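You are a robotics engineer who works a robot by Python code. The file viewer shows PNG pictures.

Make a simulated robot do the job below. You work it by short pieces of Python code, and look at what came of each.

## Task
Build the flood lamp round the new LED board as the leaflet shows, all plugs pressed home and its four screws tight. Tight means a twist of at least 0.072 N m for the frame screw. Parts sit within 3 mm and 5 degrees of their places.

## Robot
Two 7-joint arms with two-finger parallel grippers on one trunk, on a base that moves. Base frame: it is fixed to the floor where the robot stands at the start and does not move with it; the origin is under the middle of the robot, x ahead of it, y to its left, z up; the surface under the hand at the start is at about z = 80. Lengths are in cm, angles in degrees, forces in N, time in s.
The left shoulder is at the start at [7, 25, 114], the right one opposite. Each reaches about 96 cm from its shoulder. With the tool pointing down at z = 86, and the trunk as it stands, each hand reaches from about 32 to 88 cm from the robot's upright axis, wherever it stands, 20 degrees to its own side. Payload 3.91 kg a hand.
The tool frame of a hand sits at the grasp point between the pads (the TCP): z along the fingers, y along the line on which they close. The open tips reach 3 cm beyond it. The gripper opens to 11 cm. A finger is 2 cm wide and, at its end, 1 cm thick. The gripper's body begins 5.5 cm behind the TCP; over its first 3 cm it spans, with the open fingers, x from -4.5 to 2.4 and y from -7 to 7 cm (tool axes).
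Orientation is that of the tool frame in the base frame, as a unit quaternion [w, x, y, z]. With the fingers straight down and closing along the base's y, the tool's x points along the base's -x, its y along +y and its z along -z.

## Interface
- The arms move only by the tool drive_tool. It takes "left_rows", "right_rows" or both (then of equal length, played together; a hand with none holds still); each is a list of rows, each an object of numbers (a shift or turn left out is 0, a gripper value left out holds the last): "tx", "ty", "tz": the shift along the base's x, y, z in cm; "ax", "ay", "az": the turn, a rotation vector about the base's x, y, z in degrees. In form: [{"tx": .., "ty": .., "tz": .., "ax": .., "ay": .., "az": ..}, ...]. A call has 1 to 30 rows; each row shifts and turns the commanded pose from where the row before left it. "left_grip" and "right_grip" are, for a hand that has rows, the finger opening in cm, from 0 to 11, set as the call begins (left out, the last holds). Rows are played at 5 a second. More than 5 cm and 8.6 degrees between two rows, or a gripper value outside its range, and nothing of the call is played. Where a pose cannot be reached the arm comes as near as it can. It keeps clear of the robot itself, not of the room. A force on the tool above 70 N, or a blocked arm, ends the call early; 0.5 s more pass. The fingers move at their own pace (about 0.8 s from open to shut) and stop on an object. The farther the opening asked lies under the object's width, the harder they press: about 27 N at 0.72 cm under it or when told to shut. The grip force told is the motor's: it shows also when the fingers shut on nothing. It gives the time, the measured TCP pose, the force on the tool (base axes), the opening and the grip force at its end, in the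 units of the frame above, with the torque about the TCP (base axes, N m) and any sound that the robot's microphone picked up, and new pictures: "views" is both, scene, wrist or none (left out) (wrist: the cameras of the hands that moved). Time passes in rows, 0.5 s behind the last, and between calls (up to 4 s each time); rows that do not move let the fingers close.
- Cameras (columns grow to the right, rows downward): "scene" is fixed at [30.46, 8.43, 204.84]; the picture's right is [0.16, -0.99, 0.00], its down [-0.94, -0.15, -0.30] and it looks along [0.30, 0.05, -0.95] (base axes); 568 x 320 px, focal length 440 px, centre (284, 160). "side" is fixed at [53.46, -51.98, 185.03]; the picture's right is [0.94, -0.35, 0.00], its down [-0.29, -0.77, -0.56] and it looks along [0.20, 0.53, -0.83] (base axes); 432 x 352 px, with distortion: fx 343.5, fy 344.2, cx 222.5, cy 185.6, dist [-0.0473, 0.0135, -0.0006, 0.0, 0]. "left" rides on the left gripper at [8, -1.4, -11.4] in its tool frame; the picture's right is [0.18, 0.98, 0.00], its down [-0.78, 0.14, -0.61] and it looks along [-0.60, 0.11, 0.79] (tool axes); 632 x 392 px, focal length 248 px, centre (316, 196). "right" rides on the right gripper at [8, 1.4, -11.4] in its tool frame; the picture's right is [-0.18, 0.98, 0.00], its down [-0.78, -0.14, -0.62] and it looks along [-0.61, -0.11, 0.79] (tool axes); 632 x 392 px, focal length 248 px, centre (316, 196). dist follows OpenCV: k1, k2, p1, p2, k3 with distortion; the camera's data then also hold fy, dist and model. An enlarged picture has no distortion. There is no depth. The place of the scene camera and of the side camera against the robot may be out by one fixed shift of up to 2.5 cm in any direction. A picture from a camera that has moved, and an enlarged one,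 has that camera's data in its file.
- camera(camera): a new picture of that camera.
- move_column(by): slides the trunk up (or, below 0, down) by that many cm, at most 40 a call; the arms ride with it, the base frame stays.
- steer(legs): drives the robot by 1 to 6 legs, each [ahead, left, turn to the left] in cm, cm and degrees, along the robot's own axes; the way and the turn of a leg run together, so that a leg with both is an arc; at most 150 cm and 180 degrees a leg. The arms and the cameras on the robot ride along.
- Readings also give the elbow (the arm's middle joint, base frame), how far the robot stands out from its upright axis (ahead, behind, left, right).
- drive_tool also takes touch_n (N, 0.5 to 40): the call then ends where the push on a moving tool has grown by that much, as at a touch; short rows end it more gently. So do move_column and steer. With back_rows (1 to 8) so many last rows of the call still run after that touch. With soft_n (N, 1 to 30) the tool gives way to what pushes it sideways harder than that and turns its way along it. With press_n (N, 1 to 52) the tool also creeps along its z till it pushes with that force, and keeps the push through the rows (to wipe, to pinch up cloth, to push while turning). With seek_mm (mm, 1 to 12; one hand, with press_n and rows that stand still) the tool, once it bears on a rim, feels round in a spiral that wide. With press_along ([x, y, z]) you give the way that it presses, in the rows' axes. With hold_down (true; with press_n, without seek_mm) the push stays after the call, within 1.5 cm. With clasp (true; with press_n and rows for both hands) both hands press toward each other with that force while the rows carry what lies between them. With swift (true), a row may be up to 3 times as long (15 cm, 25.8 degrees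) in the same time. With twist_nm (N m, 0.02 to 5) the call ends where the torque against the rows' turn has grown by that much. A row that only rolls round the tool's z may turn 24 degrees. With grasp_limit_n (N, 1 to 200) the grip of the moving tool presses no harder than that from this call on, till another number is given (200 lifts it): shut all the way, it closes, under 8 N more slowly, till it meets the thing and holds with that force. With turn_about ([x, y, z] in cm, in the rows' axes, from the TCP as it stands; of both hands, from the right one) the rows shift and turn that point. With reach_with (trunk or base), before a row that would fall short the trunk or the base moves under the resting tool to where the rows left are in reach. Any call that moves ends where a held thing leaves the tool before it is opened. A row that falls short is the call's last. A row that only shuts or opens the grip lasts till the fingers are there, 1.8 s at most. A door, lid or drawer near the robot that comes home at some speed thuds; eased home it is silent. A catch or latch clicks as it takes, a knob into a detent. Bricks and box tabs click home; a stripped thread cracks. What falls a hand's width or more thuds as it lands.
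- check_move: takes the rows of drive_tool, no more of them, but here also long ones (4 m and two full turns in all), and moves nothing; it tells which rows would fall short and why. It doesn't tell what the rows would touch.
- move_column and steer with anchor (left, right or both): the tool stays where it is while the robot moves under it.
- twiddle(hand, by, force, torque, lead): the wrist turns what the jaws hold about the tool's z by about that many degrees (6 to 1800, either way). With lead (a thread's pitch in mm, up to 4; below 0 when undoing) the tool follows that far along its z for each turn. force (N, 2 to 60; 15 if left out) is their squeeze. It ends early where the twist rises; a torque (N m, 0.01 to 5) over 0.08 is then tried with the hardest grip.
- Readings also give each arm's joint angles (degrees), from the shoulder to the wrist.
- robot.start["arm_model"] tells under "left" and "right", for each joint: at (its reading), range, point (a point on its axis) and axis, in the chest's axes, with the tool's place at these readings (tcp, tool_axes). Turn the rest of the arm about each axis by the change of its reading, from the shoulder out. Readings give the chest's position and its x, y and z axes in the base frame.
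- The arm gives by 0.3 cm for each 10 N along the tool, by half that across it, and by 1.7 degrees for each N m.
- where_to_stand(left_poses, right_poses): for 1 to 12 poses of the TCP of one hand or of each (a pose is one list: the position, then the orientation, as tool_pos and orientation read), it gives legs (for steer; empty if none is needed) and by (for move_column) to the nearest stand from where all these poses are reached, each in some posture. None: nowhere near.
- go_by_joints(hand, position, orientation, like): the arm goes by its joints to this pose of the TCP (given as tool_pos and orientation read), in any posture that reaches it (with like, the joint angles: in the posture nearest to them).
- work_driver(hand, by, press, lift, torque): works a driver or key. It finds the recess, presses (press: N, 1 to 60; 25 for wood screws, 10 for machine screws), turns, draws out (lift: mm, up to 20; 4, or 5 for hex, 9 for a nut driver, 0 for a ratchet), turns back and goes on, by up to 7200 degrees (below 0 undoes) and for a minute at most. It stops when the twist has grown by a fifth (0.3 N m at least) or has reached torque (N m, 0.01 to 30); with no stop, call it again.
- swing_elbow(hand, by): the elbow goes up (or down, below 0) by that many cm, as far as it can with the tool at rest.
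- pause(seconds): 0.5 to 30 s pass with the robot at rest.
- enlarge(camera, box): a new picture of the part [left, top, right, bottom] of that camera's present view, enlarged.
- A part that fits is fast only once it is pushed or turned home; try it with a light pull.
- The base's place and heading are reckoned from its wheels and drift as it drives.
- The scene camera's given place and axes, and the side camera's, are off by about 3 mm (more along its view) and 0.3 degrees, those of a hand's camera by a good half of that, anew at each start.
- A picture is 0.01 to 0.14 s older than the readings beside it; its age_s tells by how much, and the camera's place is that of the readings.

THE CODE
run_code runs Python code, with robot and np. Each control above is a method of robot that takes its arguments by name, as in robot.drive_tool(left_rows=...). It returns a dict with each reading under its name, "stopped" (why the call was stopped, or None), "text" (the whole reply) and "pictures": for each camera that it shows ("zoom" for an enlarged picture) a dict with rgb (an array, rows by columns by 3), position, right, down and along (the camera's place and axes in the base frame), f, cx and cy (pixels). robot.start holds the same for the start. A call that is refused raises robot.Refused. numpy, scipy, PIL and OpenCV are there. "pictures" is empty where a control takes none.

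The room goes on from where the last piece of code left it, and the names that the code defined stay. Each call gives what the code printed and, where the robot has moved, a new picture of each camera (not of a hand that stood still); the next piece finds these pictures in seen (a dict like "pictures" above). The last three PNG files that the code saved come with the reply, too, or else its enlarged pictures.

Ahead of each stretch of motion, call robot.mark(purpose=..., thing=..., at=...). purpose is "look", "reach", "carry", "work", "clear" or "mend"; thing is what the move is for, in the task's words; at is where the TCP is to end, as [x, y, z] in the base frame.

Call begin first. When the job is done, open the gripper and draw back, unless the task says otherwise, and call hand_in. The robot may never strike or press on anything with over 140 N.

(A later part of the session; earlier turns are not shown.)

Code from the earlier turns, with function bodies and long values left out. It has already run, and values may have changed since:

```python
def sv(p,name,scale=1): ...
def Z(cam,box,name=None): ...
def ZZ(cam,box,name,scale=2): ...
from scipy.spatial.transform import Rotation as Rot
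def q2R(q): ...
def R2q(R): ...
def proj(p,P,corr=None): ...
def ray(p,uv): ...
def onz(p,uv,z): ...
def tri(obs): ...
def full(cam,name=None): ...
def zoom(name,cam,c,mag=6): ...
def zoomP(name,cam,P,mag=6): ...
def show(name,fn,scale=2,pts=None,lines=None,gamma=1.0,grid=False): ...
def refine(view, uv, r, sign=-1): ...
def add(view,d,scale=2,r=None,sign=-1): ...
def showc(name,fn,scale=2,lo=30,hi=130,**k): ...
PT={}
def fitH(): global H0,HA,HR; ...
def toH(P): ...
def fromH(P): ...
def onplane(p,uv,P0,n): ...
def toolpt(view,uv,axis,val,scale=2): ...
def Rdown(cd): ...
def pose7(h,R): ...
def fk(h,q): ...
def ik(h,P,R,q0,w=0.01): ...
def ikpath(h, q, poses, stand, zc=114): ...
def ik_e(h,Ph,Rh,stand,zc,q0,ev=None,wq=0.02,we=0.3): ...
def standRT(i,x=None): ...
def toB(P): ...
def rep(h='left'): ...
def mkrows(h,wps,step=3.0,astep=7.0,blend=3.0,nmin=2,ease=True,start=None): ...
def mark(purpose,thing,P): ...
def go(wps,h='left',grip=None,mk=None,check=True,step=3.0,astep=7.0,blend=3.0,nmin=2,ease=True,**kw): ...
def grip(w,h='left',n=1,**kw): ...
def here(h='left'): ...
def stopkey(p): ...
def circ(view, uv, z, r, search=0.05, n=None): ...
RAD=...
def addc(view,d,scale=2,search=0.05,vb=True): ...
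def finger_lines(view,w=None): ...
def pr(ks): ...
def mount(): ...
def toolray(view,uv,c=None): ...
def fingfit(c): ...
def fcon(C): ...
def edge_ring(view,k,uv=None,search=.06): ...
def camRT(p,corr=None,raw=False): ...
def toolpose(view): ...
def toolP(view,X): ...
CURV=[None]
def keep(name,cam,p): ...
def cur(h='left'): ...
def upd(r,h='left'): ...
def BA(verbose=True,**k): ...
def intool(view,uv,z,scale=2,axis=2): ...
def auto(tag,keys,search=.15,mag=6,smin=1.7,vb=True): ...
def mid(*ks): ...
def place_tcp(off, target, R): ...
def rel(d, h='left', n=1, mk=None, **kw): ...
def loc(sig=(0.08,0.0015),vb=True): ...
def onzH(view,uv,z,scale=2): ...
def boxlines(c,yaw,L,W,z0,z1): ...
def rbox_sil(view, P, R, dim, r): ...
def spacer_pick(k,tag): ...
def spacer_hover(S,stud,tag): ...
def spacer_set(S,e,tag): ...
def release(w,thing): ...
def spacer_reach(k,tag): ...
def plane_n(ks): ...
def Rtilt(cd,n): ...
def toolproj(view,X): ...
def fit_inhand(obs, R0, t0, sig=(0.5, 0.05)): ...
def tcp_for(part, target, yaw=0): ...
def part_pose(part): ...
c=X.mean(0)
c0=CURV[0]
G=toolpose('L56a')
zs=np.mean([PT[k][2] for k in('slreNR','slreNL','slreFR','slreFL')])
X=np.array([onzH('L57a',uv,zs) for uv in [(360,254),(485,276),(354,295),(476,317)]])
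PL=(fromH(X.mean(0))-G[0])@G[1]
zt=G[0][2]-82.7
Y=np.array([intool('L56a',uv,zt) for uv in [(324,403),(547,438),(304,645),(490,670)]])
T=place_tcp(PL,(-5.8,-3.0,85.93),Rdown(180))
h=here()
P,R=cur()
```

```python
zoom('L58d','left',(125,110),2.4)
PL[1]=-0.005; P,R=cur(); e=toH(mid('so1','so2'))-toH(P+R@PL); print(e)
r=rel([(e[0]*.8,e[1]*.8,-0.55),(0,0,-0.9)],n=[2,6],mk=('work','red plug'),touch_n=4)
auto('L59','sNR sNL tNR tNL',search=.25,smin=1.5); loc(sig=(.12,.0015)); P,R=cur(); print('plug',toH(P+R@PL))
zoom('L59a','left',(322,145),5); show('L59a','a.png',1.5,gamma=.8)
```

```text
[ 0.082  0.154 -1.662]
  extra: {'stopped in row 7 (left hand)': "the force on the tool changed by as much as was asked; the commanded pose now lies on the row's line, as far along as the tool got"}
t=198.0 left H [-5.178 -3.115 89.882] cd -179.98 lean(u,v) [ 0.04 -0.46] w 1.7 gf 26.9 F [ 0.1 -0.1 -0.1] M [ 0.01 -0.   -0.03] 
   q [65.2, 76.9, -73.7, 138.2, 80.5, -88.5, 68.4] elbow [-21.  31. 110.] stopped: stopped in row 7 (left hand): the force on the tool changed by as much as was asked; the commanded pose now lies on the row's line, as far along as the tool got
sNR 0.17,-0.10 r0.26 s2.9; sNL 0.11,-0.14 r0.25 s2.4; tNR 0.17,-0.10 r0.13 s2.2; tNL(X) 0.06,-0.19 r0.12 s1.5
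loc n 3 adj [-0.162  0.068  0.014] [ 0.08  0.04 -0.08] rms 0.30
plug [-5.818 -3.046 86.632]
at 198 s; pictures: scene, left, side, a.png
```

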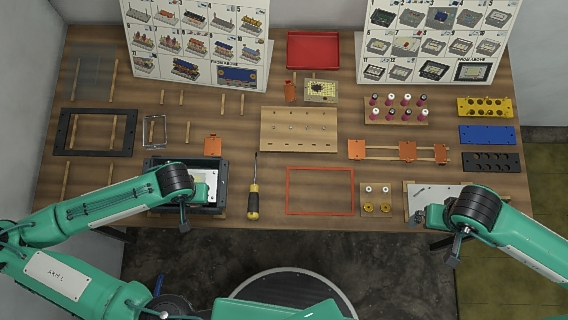

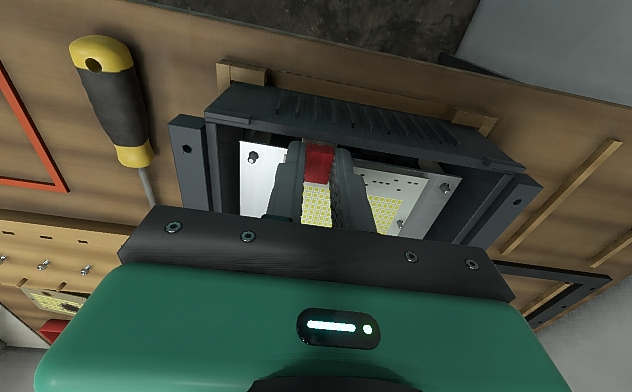

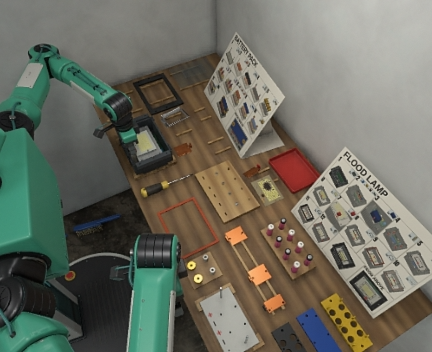

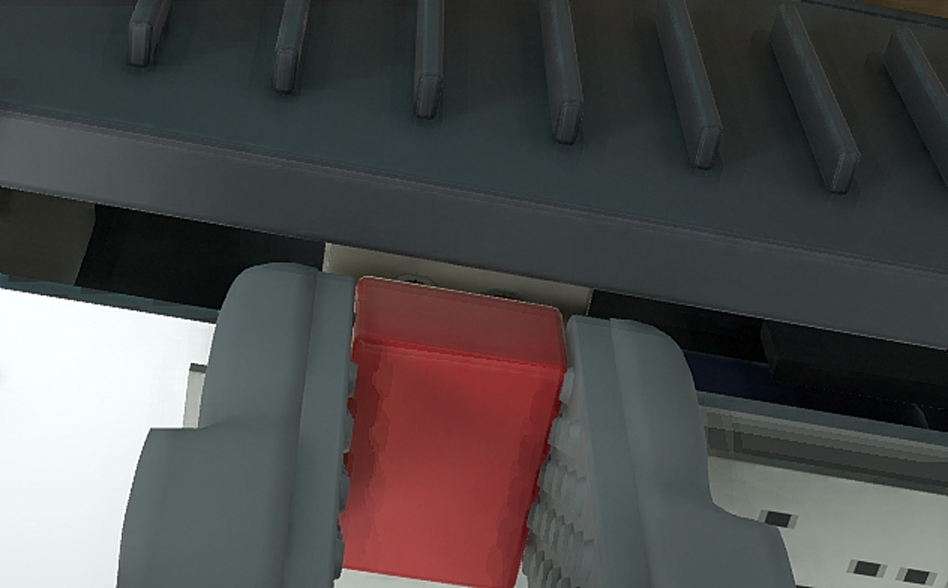

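```python
r=rel([(0.02,0.06,0),(0,0,-1.1)],n=[1,7],mk=('work','red plug'),touch_n=16)
auto('L60','sNR sNL tNR tNL',search=.25,smin=1.5,vb=False); loc(sig=(.12,.0015)); P,R=cur(); print('plug',toH(P+R@PL))
zoom('L60a','left',(322,145),5); show('L60a','a.png',1.5,gamma=.8)
```

```text
extra: {'heard': 'snap'}
t=199.8 left H [-5.215 -3.02  89.197] cd 179.97 lean(u,v) [-0.05 -0.29] w 1.7 gf 27.3 F [-3.4 -0.6 10.7] M [0.04 0.12 0.  ] 
   q [64.3, 76.8, -74.1, 137.7, 79.5, -87.7, 68.0] elbow [-21.  31. 110.] stopped: None
loc n 3 adj [-0.098 -0.003  0.022] [ 0.02  0.04 -0.03] rms 0.46
plug [-5.81  -3.028 85.953]
at 200 s; pictures: scene, left, side, a.png
```

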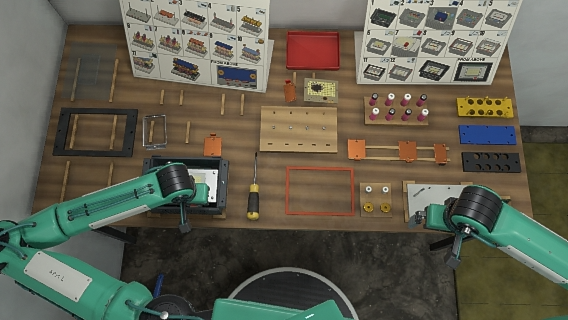

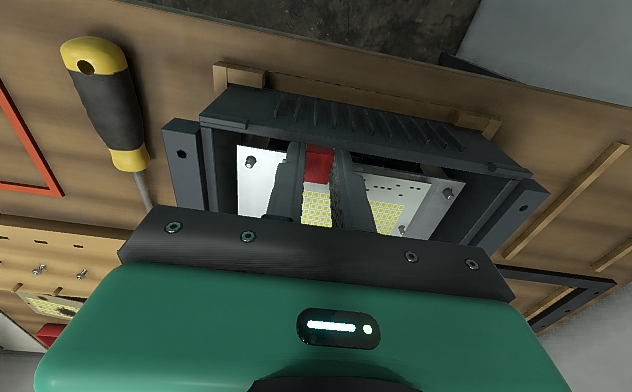

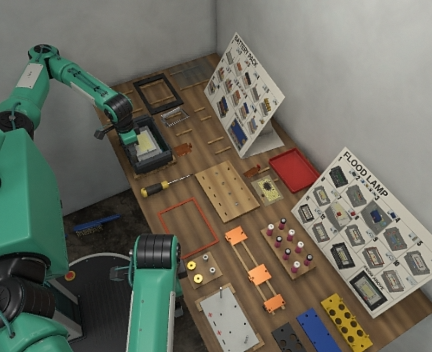

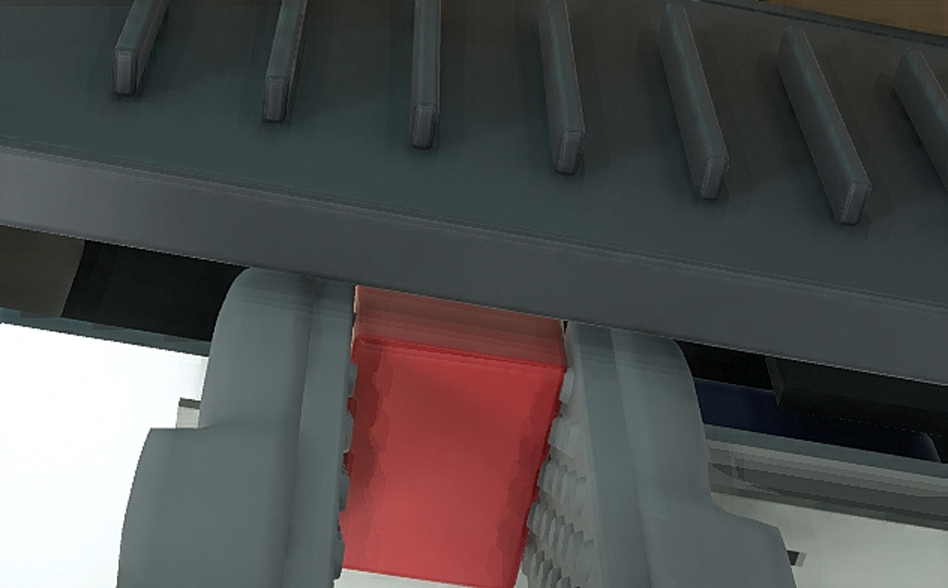

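```python
ks='rfFL rfFR rfNL rfNR rfhN rtNL rtNR rtFR rtFL'.split(); pr(' '.join(ks))
show('L32r','a.png',2,pts=[PT[k] for k in ks],gamma=.8); show('L33r','b.png',2,pts=[PT[k] for k in ks],gamma=.8)
```

```text
rfFL 21.74,16.13,81.08; rfFR 22.58,9.11,81.26; rfNL 12.61,14.86,81.09; rfNR 13.51,7.88,81.17; rfhN 12.70,11.32,80.20; rtNL 11.69,14.09,80.08; rtNR 12.46,8.35,80.10; rtFR 23.50,9.85,80.15; rtFL 22.81,15.64,80.04
at 200 s; pictures: a.png, b.png
```

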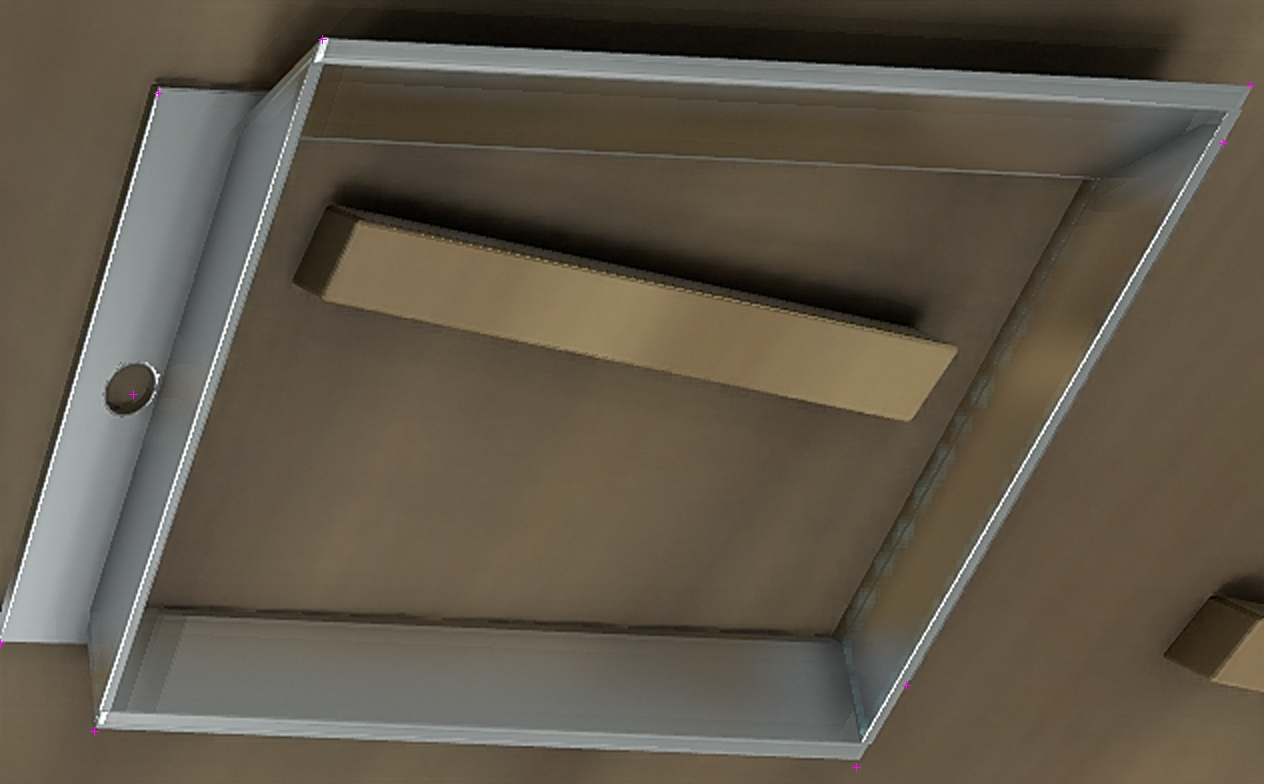

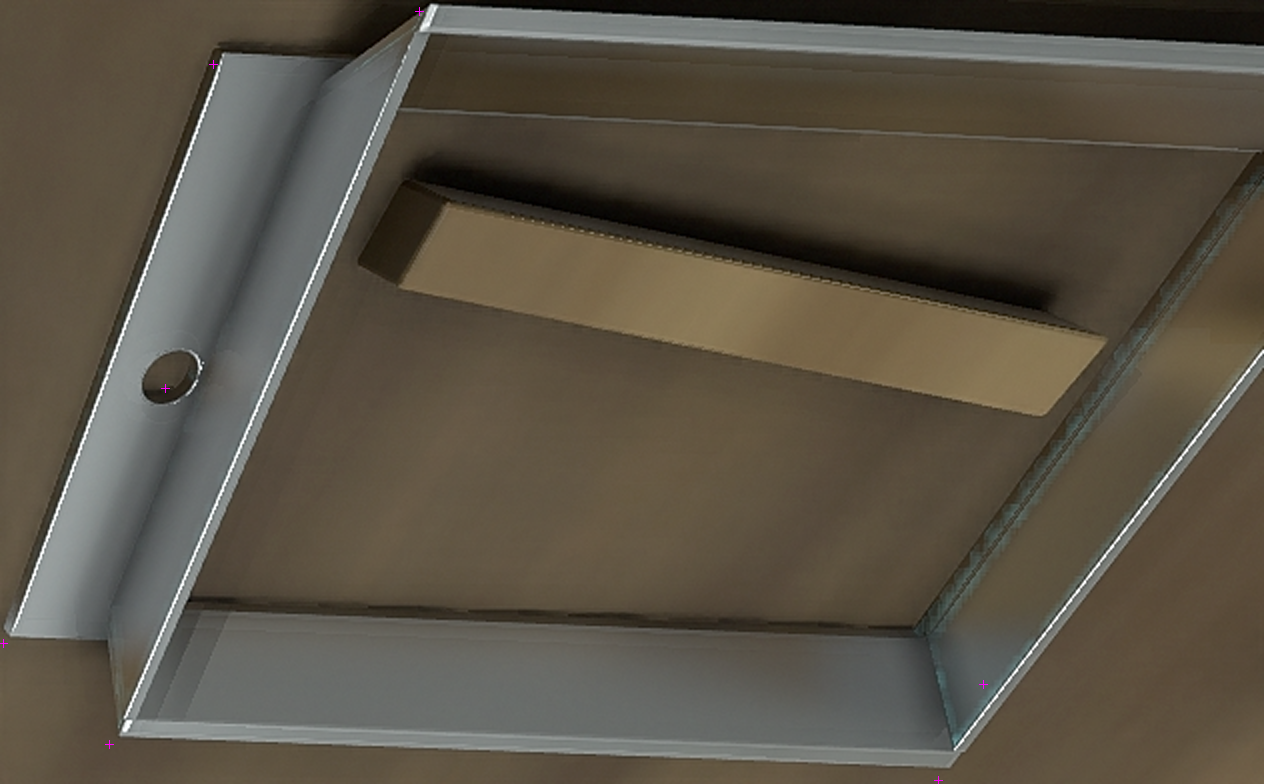

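```python
add('L32r',dict(rfNL=(323,39),rfFL=(1251,86),rfNR=(97,727),rfFR=(857,760),rfhN=(132,388),rtNL=(158,88)))
r=rel([(-0.04,0,0.45)],mk=('clear','red plug'))
r=grip(2.5)
h=here()
r=go([((h[0],h[1],93.5),None),((4,2,93.8),Rdown(183))],mk=('reach','reflector'),step=3.2,blend=[2],ease=False)
r=go([((17.61,12.0,92),Rdown(187.8)),((17.61,12.0,86),Rdown(187.8))],mk=('reach','reflector'),step=3.2,grip=8.1)
zoom('L61a','left',(325,125),2.2); show('L61a','a.png',2,gamma=.8,pts=[PT[k] for k in ks])
zoomP('S61','scene',fromH((0,0,85)),5); zoomP('D61','side',fromH((0,0,85)),6); show('D61','b.png',2,gamma=.8)
```

```text
t=200.3 left H [-5.216 -3.012 89.198] cd 179.98 lean(u,v) [ 0.06 -0.46] w 1.7 gf 26.7 F [-1.  -1.   2.5] M [0.02 0.04 0.01] 
   q [64.3, 76.9, -74.0, 137.9, 79.6, -87.7, 68.1] elbow [-21.  31. 110.] stopped: None
  extra: {'left_mean force': [-0.13, -0.86, 0.58], 'right_mean force': [0.18, 0.09, -0.24]}
t=201.0 left H [-5.242 -2.802 89.157] cd -179.98 lean(u,v) [ 0.13 -0.44] w 2.49 gf 0.0 F [-0.2 -0.2  0.8] M [-0.05  0.02  0.04] 
   q [64.3, 77.1, -74.0, 137.9, 79.5, -87.6, 68.0] elbow [-21.  31. 110.] stopped: None
t=202.6 left H [ 4.082  1.892 93.792] cd -176.76 lean(u,v) [-0.26  0.27] w 2.49 gf 0.0 F [ 0.6 -0.1  0.2] M [-0.03 -0.03  0.04] 
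   q [69.2, 75.2, -68.4, 122.0, 86.2, -94.2, 56.6] elbow [-20.  30. 111.] stopped: None
t=205.0 left H [17.579 11.916 86.076] cd -172.44 lean(u,v) [ 0.3  -0.22] w 8.09 gf 0.1 F [0.7 0.  0.1] M [-0.04 -0.    0.01] 
   q [65.5, 68.3, -70.8, 90.4, 81.1, -85.8, 36.3] elbow [-16.  28. 108.] stopped: None
at 205 s; pictures: scene, left, side, a.png, b.png
```

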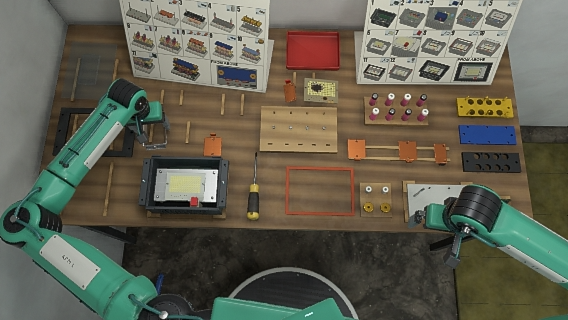

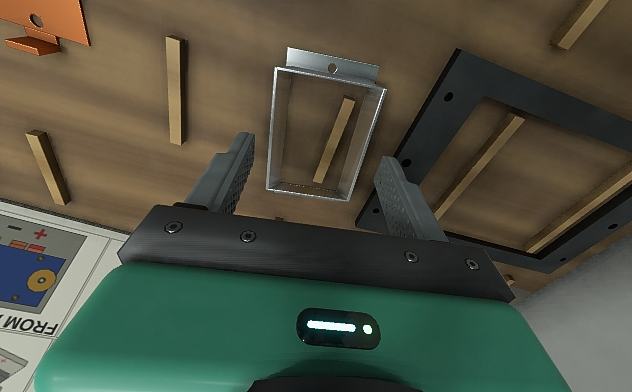

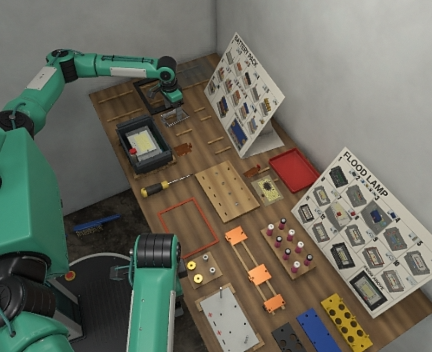

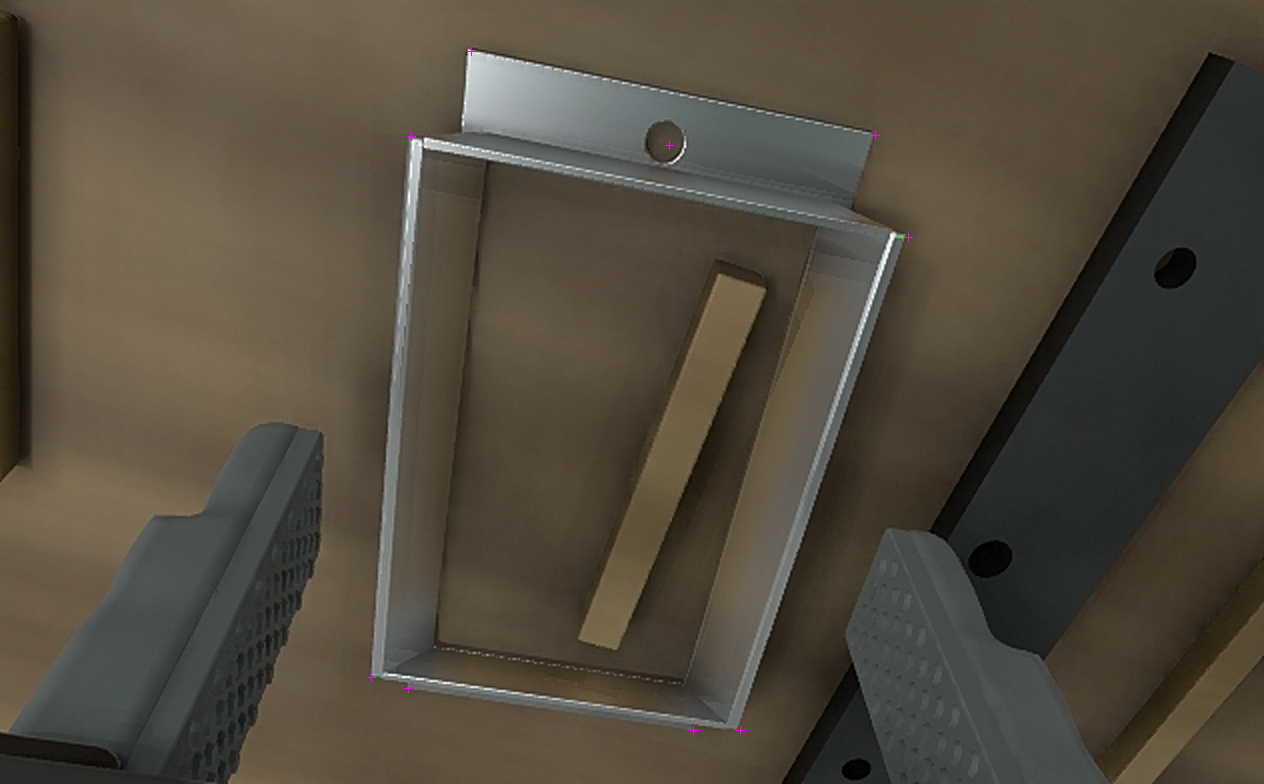

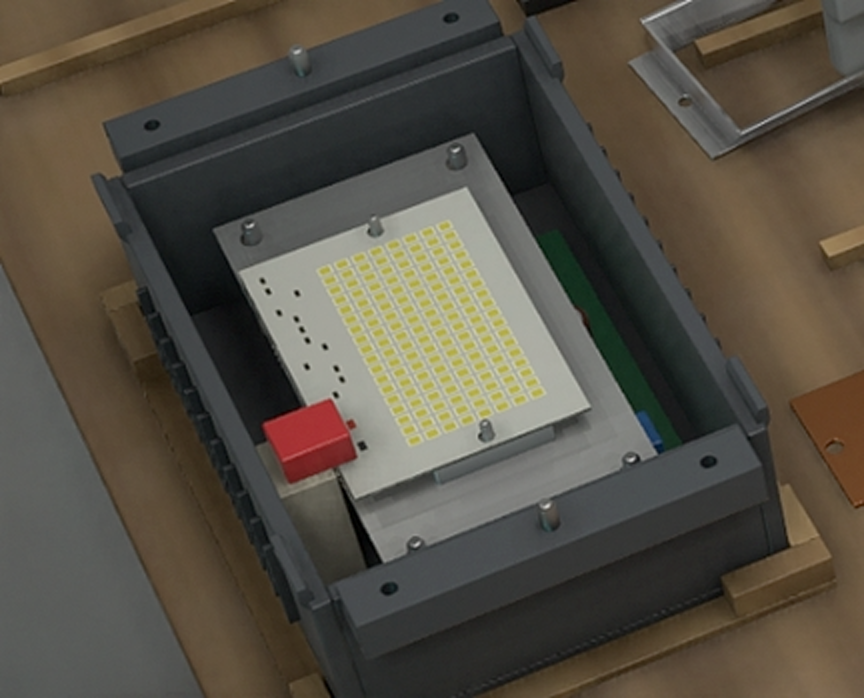

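```python
add('L61a',dict(rfNR=(410,138),rfNL=(904,237),rfFR=(372,677),rfFL=(738,729),rfhN=(665,142),rtNR=(468,48),rtNL=(873,132)))
RAD.update({k:0.29 for k in 'frhNL frhFL frhNR frhFR'.split()}); RAD.update(frhML=.37,frhMR=.37)
auto('L61','frhNR frhMR frhFR frhML frhFL',search=.2,smin=1.3)
BA(False); rep(); pr(' '.join(ks))
c=toH(mid('rfFL','rfFR','rfNL','rfNR')); d=toH(PT['rfFL'])+toH(PT['rfFR'])-toH(PT['rfNL'])-toH(PT['rfNR']); yw=np.degrees(np.arctan2(d[1],d[0])); print(c,yw)
r=go([((c[0],c[1],83.45),Rdown(180+yw))],mk=('reach','reflector'),step=0.9,touch_n=3,grip=7.9)
r=grip(0,grasp_limit_n=15)
zoom('L62a','left',(325,140),2.2); show('L62a','a.png',2,gamma=.8,pts=[PT[k] for k in ks])
```

```text
frhNR -0.03,-0.06 r0.30 s2.5; frhMR -0.03,-0.08 r0.37 s2.3; frhFR -0.06,-0.08 r0.29 s2.5; frhML -0.01,-0.01 r0.37 s2.9; frhFL 0.00,-0.02 r0.30 s2.6
t=205.0 left H [17.597 11.97  86.081] cd -172.43 lean(u,v) [ 0.31 -0.23] w 8.09 gf 0.1 F [0.7 0.  0.1] M [-0.04 -0.    0.01] 
   q [65.5, 68.3, -70.8, 90.4, 81.1, -85.8, 36.3] elbow [-16.  28. 108.] stopped: None
rfFL 21.72,16.10,81.13; rfFR 22.62,9.15,81.18; rfNL 12.62,14.85,81.09; rfNR 13.55,7.91,81.12; rfhN 12.71,11.34,80.13; rtNL 11.68,14.11,80.05; rtNR 12.45,8.35,80.11; rtFR 23.51,9.84,80.15; rtFL 22.81,15.63,80.04
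[17.626 12.003 81.129] 7.786112024219029
t=206.7 left H [17.604 12.057 83.19 ] cd -171.90 lean(u,v) [0.   0.17] w 7.88 gf 0.0 F [-0.2 -0.1  0.8] M [ 0.01 -0.01  0.02] 
   q [63.2, 67.4, -71.5, 89.1, 79.8, -83.4, 36.5] elbow [-16.  28. 107.] stopped: None
  extra: {'left_mean force': [-0.14, 0.14, 0.06], 'right_mean force': [0.01, -0.17, 0.05]}
t=207.7 left H [17.564 12.04  83.274] cd -171.86 lean(u,v) [-0.13  0.25] w 6.88 gf 13.2 F [ 0.6 -0.5  0.6] M [ 0.03 -0.02 -0.02] 
   q [63.2, 67.4, -71.5, 89.0, 80.0, -83.6, 36.4] elbow [-16.  28. 107.] stopped: None
at 208 s; pictures: scene, left, side, a.png
```

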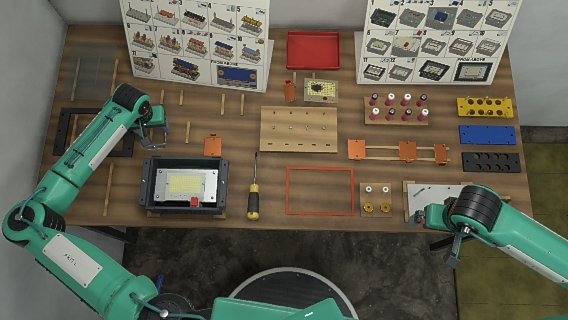

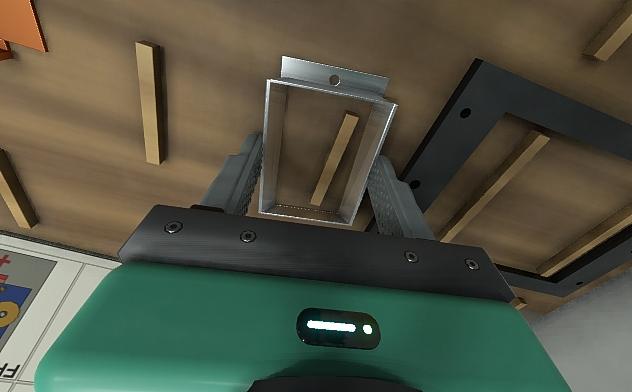

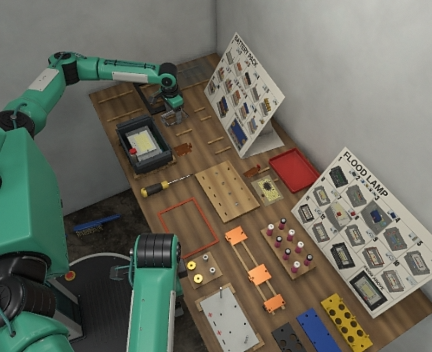

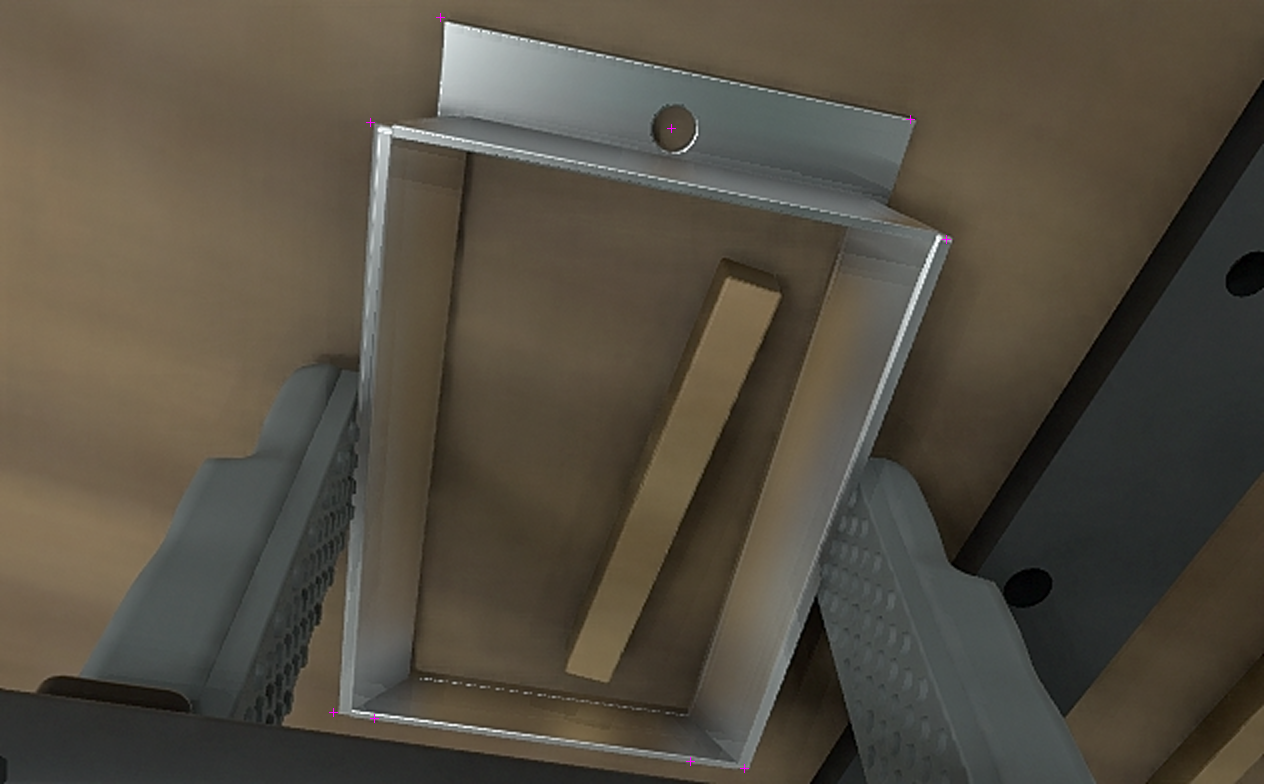

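```python
RFM=dict(NR=(-3.505,4.59,1.0),NL=(3.505,4.59,1.0),FR=(-3.505,-4.59,1.0),FL=(3.505,-4.59,1.0),H=(0,4.945,0),tR=(-2.9,5.58,0),tL=(2.9,5.58,0))
uv=dict(NR=(374,125),NL=(952,240),FR=(339,713),FL=(748,768),H=(675,128),tR=(444,21),tL=(915,119))
RF=fit_inhand([('L62a',RFM[k],uv[k]) for k in uv],Rdown(90).T@HR,np.array([0,0,3.2])); print(RF[1])
T,Rt=tcp_for(RF,(-0.05,-0.02,87.3)); print(T,np.degrees(Rot.from_matrix(Rt@Rdown(90).T).as_rotvec())); h=here()
r=go([((h[0],h[1],94),Rdown(175)),((T[0],T[1],94),Rt),(T,Rt)],mk=('carry','reflector'),step=2.8,astep=8,blend=[4,2])
auto('L63','sFL sNL pL tFL tNL',search=.25,smin=1.4); loc(sig=(.12,.0015)); rep(); print(part_pose(RF))
zoom('L63a','left',(325,140),2.2); show('L63a','a.png',2,gamma=.8,pts=[PT['qL'],PT['qR']])
zoom('L63b','left',(335,80),6); show('L63b','b.png',1.5,gamma=.8,pts=[PT['qL']])
zoomP('D63','side',fromH((0,-2,86)),6); show('D63','c.png',2.5,gamma=.7)
```

```text
inhand d [-0.04  -0.011 -0.071] [0.468 0.055 0.213] res [-0.4 -0.7  0.5 -1.3 -0.4 -0.2  0.2 -0.4 -0.5  0.6  0.   0.8  0.5  1.1]
[-0.04  -0.011  3.129]
[-0.065  0.023 90.429] [ 0.01  -0.472  0.213]
t=211.8 left H [-0.107 -0.011 90.463] cd 90.10 lean(u,v) [ 0.13 -0.02] w 6.88 gf 12.6 F [-0.2  0.   0.1] M [0.03 0.02 0.  ] 
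   q [68.9, 77.3, -74.0, 129.5, 83.2, -89.1, -30.6] elbow [-21.  31. 110.] stopped: None
tFL 0.09,0.03 r0.13 s2.6
loc n 1 adj [-0.076 -0.038 -0.025] [-0.01  0.01 -0.  ] rms 0.04
t=211.8 left H [-0.189 -0.039 90.439] cd 90.10 lean(u,v) [ 0.12 -0.02] w 6.88 gf 12.6 F [-0.2  0.   0.1] M [0.03 0.02 0.  ] 
   q [68.9, 77.3, -74.0, 129.5, 83.2, -89.1, -30.6] elbow [-21.  31. 110.] stopped: None
(array([-0.194, -0.08 , 87.31 ]), array([ 0.03 ,  0.348, -0.112]))
at 212 s; pictures: scene, left, side, a.png, b.png, c.png
```

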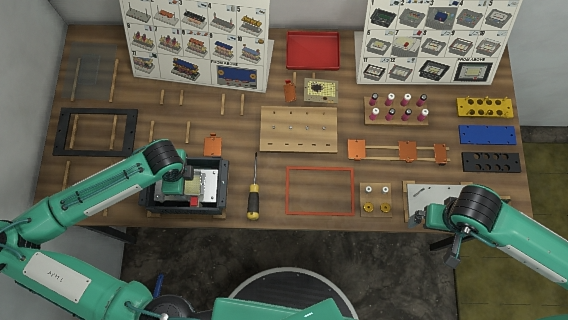

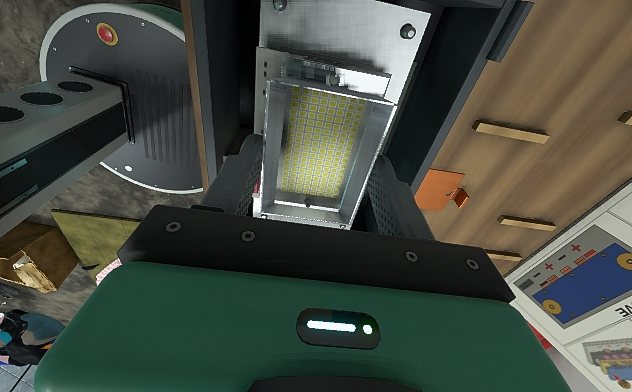

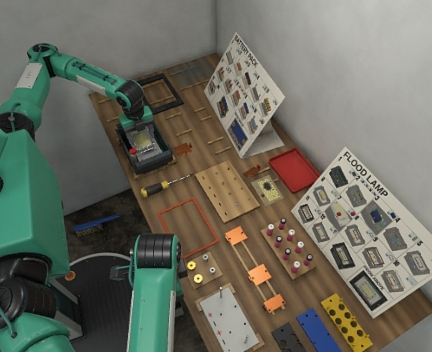

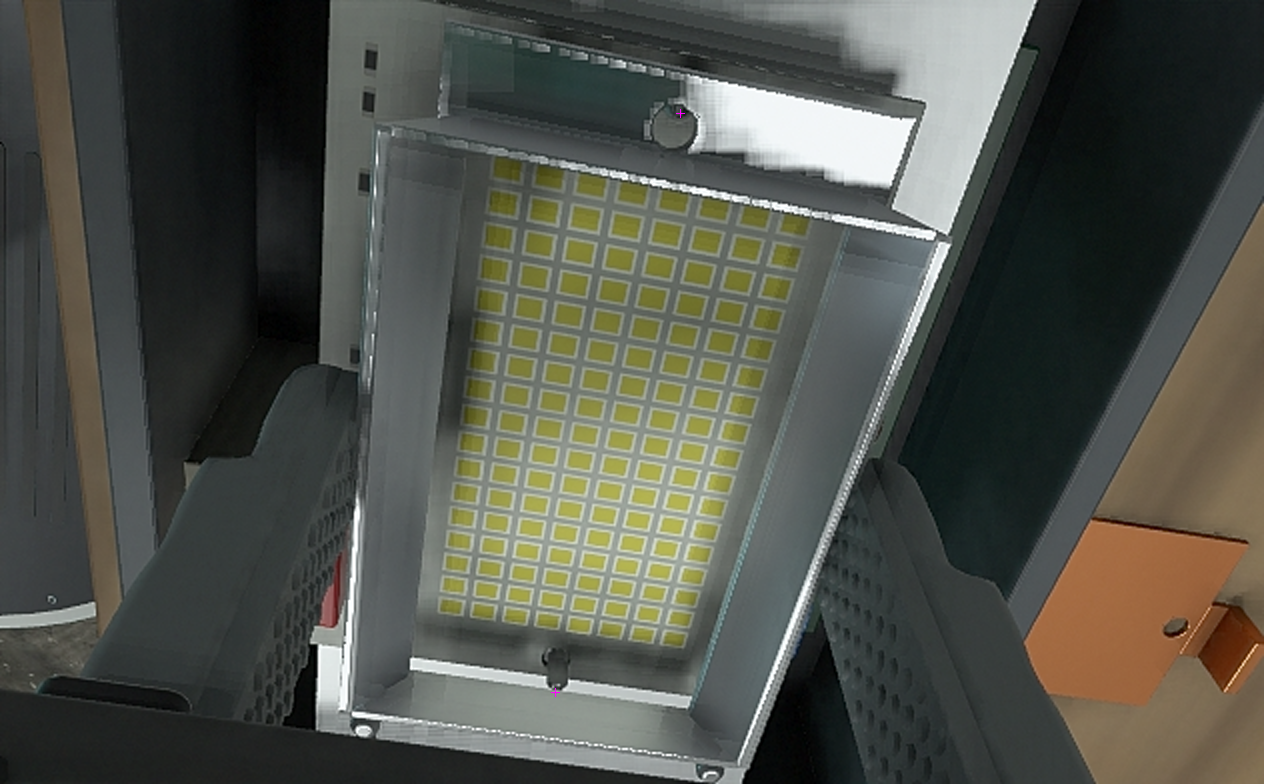

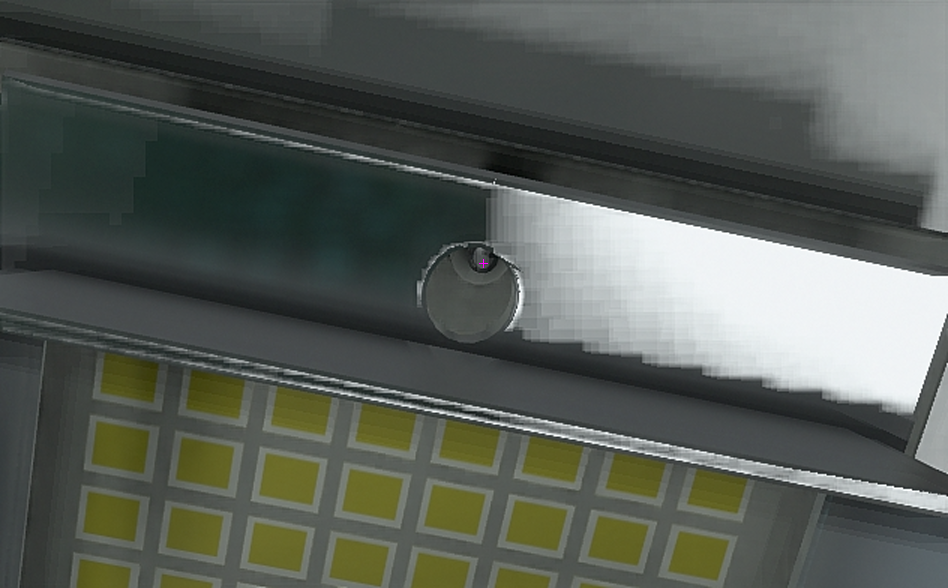

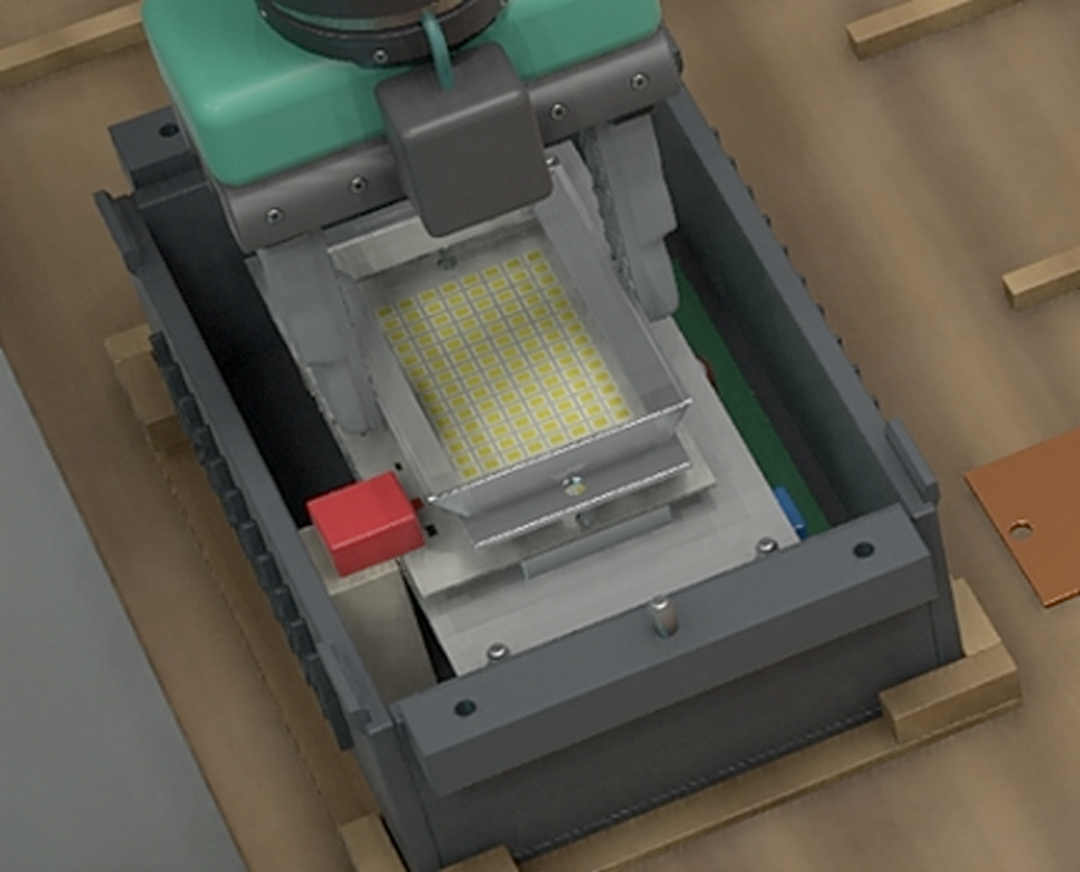

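```python
pin=onzH('L63b',(481,259),86.62,1.5); hole=onzH('L63b',(471,293),87.31,1.5); print(pin,hole); e=pin-hole
r=rel([(0.125,0.04,-0.3),(0,0,-1.35)],n=[2,7],mk=('carry','reflector'),touch_n=3.5)
print(part_pose(RF))
zoom('L64a','left',(325,140),2.2); show('L64a','a.png',2,gamma=.8)
zoomP('D64','side',fromH((0,-2,86)),6); show('D64','c.png',2.5,gamma=.7)
```

```text
[-0.089  4.941 86.62 ] [-0.182  4.884 87.31 ]
  extra: {'stopped in row 9 (left hand)': "the force on the tool changed by as much as was asked; the commanded pose now lies on the row's line, as far along as the tool got"}
t=214.2 left H [ 0.024 -0.027 89.193] cd 90.11 lean(u,v) [0.12 0.03] w 6.88 gf 12.8 F [ 0.7  0.1 -0.6] M [-0.02 -0.05  0.01] 
   q [67.6, 77.0, -74.7, 128.9, 81.7, -87.9, -30.8] elbow [-21.  30. 110.] stopped: stopped in row 9 (left hand): the force on the tool changed by as much as was asked; the commanded pose now lies on the row's line, as far along as the tool got
(array([ 0.02 , -0.065, 86.065]), array([ 0.082,  0.348, -0.1  ]))
at 214 s; pictures: scene, left, side, a.png, c.png
```

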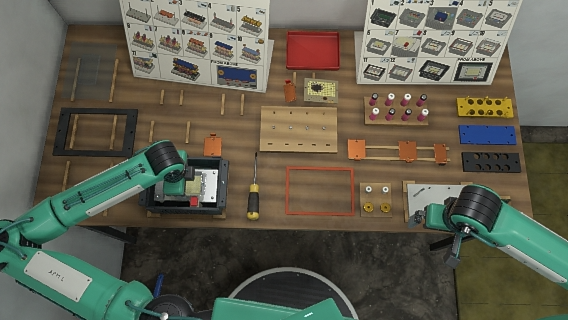

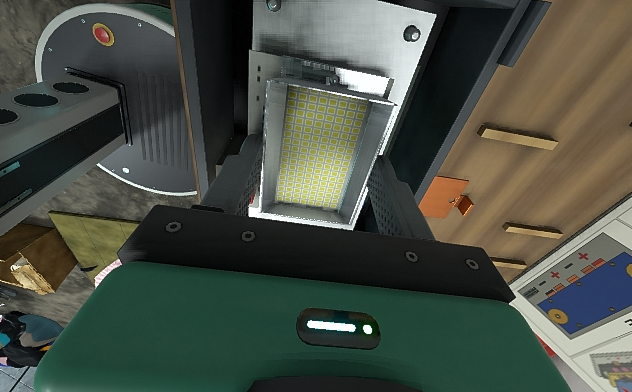

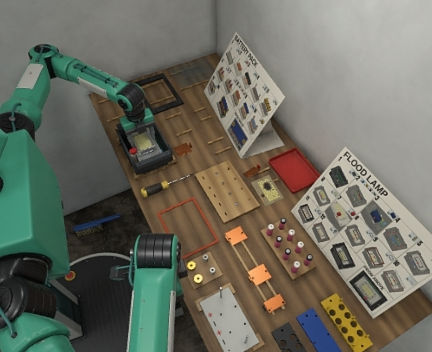

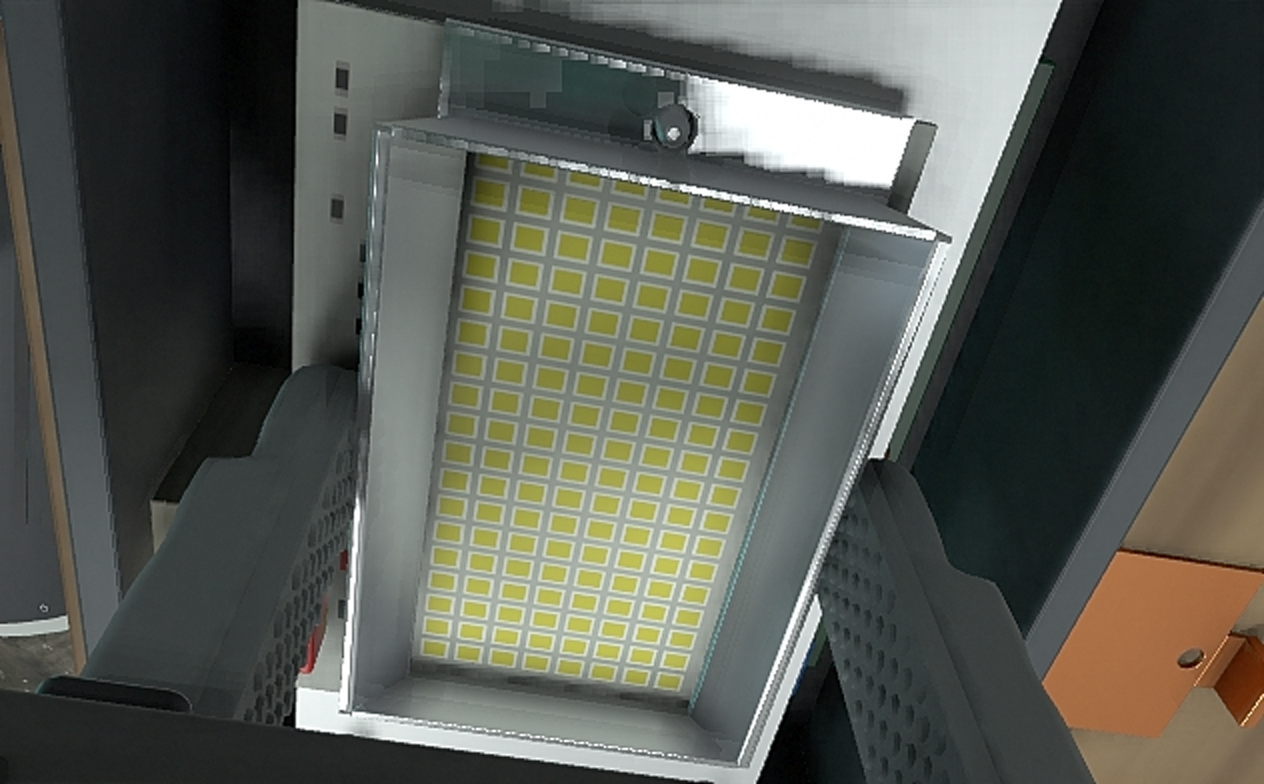

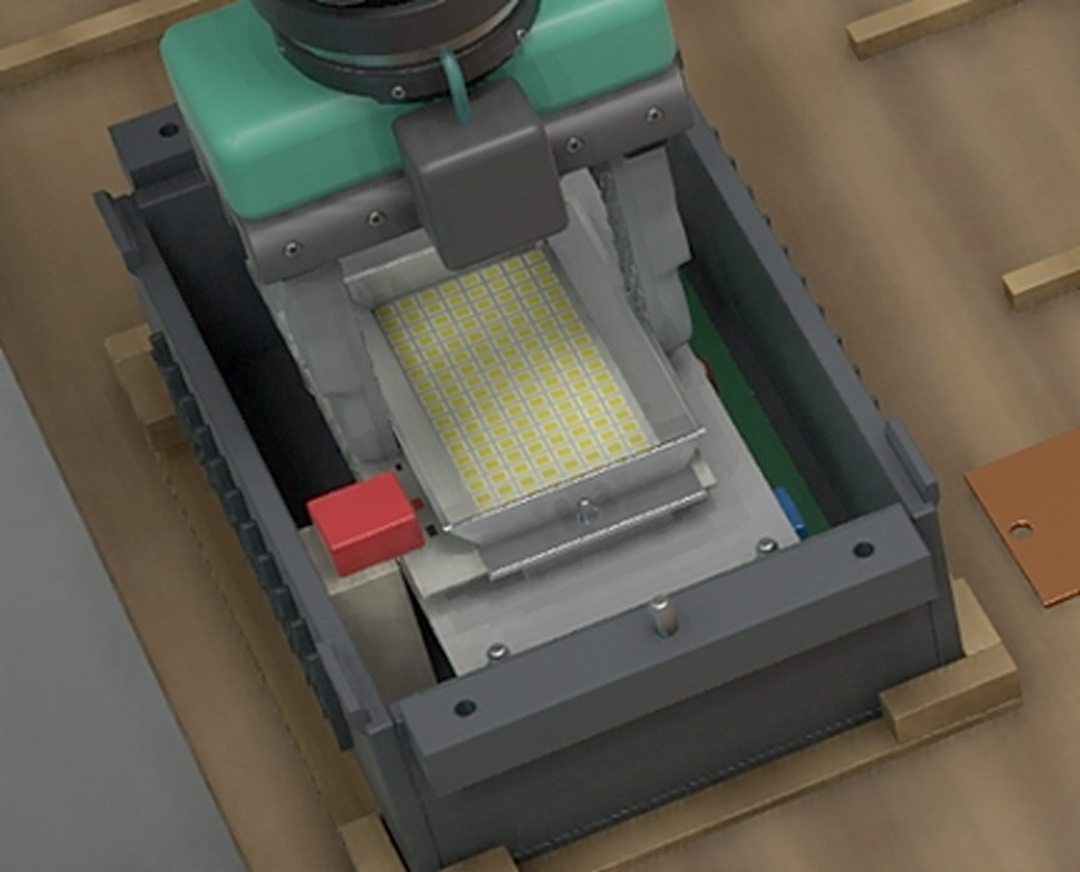

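```python
release(7.8,'reflector')
pr('gFL gFR gNL gNR giFL giFR giNL giNR'); h=here()
r=go([((h[0],h[1],93.5),None),((3,-12,93.8),Rdown(90))],mk=('reach','gasket'),step=3.2,blend=[2],ease=False)
r=go([((7.12,-37.87,91),Rdown(90)),((7.12,-37.87,85.2),Rdown(90))],mk=('reach','gasket'),step=3.2,grip=2.2,grasp_limit_n=200)
zoom('L65a','left',(322,150),4); zoom('L65b','left',(330,40),4); full('left','L65f')
show('L65a','a.png',1.5,gamma=.8); show('L65b','b.png',2,gamma=.8,pts=[PT[k] for k in 'gFL giFL'.split()])
zoomP('S65','scene',fromH((0,0,85)),5); zoomP('D65','side',fromH((0,0,85)),6); show('D65','c.png',2,gamma=.8)
```

```text
extra: {'left_mean force': [0.27, -0.03, -0.2], 'right_mean force': [0.08, -0.35, 0.48]}
t=214.8 left H [ 0.013 -0.022 89.213] cd 90.11 lean(u,v) [0.09 0.02] w 7.79 gf 0.0 F [-0.7 -0.6 -0.1] M [-0.01  0.03  0.04] 
   q [67.6, 77.0, -74.6, 128.9, 81.8, -87.9, -30.8] elbow [-21.  30. 110.] stopped: None
gFL 7.49,-27.99,80.35; gFR 7.51,-47.71,80.26; gNL -6.69,-28.01,80.17; gNR -6.74,-47.73,80.38; giFL 6.74,-28.75,80.24; giFR 6.68,-46.91,80.35; giNL -5.93,-28.79,80.28; giNR -6.01,-46.93,80.51
t=217.0 left H [  3.126 -11.882  93.539] cd 90.09 lean(u,v) [0.06 0.05] w 7.79 gf 0.1 F [ 0.  -0.5  0.2] M [-0.02  0.03  0.01] 
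   q [73.5, 56.4, -72.6, 124.3, 84.2, -97.9, -16.1] elbow [-10.  23. 108.] stopped: None
t=220.5 left H [  6.924 -37.876  85.197] cd 89.74 lean(u,v) [0.02 0.06] w 2.26 gf 0.1 F [ 0.4 -0.3  0.2] M [ 0.01 -0.   -0.02] 
   q [72.6, 17.6, -82.1, 96.9, 73.6, -94.3, -4.9] elbow [  1.  -1. 102.] stopped: None
at 221 s; pictures: scene, left, side, a.png, b.png, c.png
```

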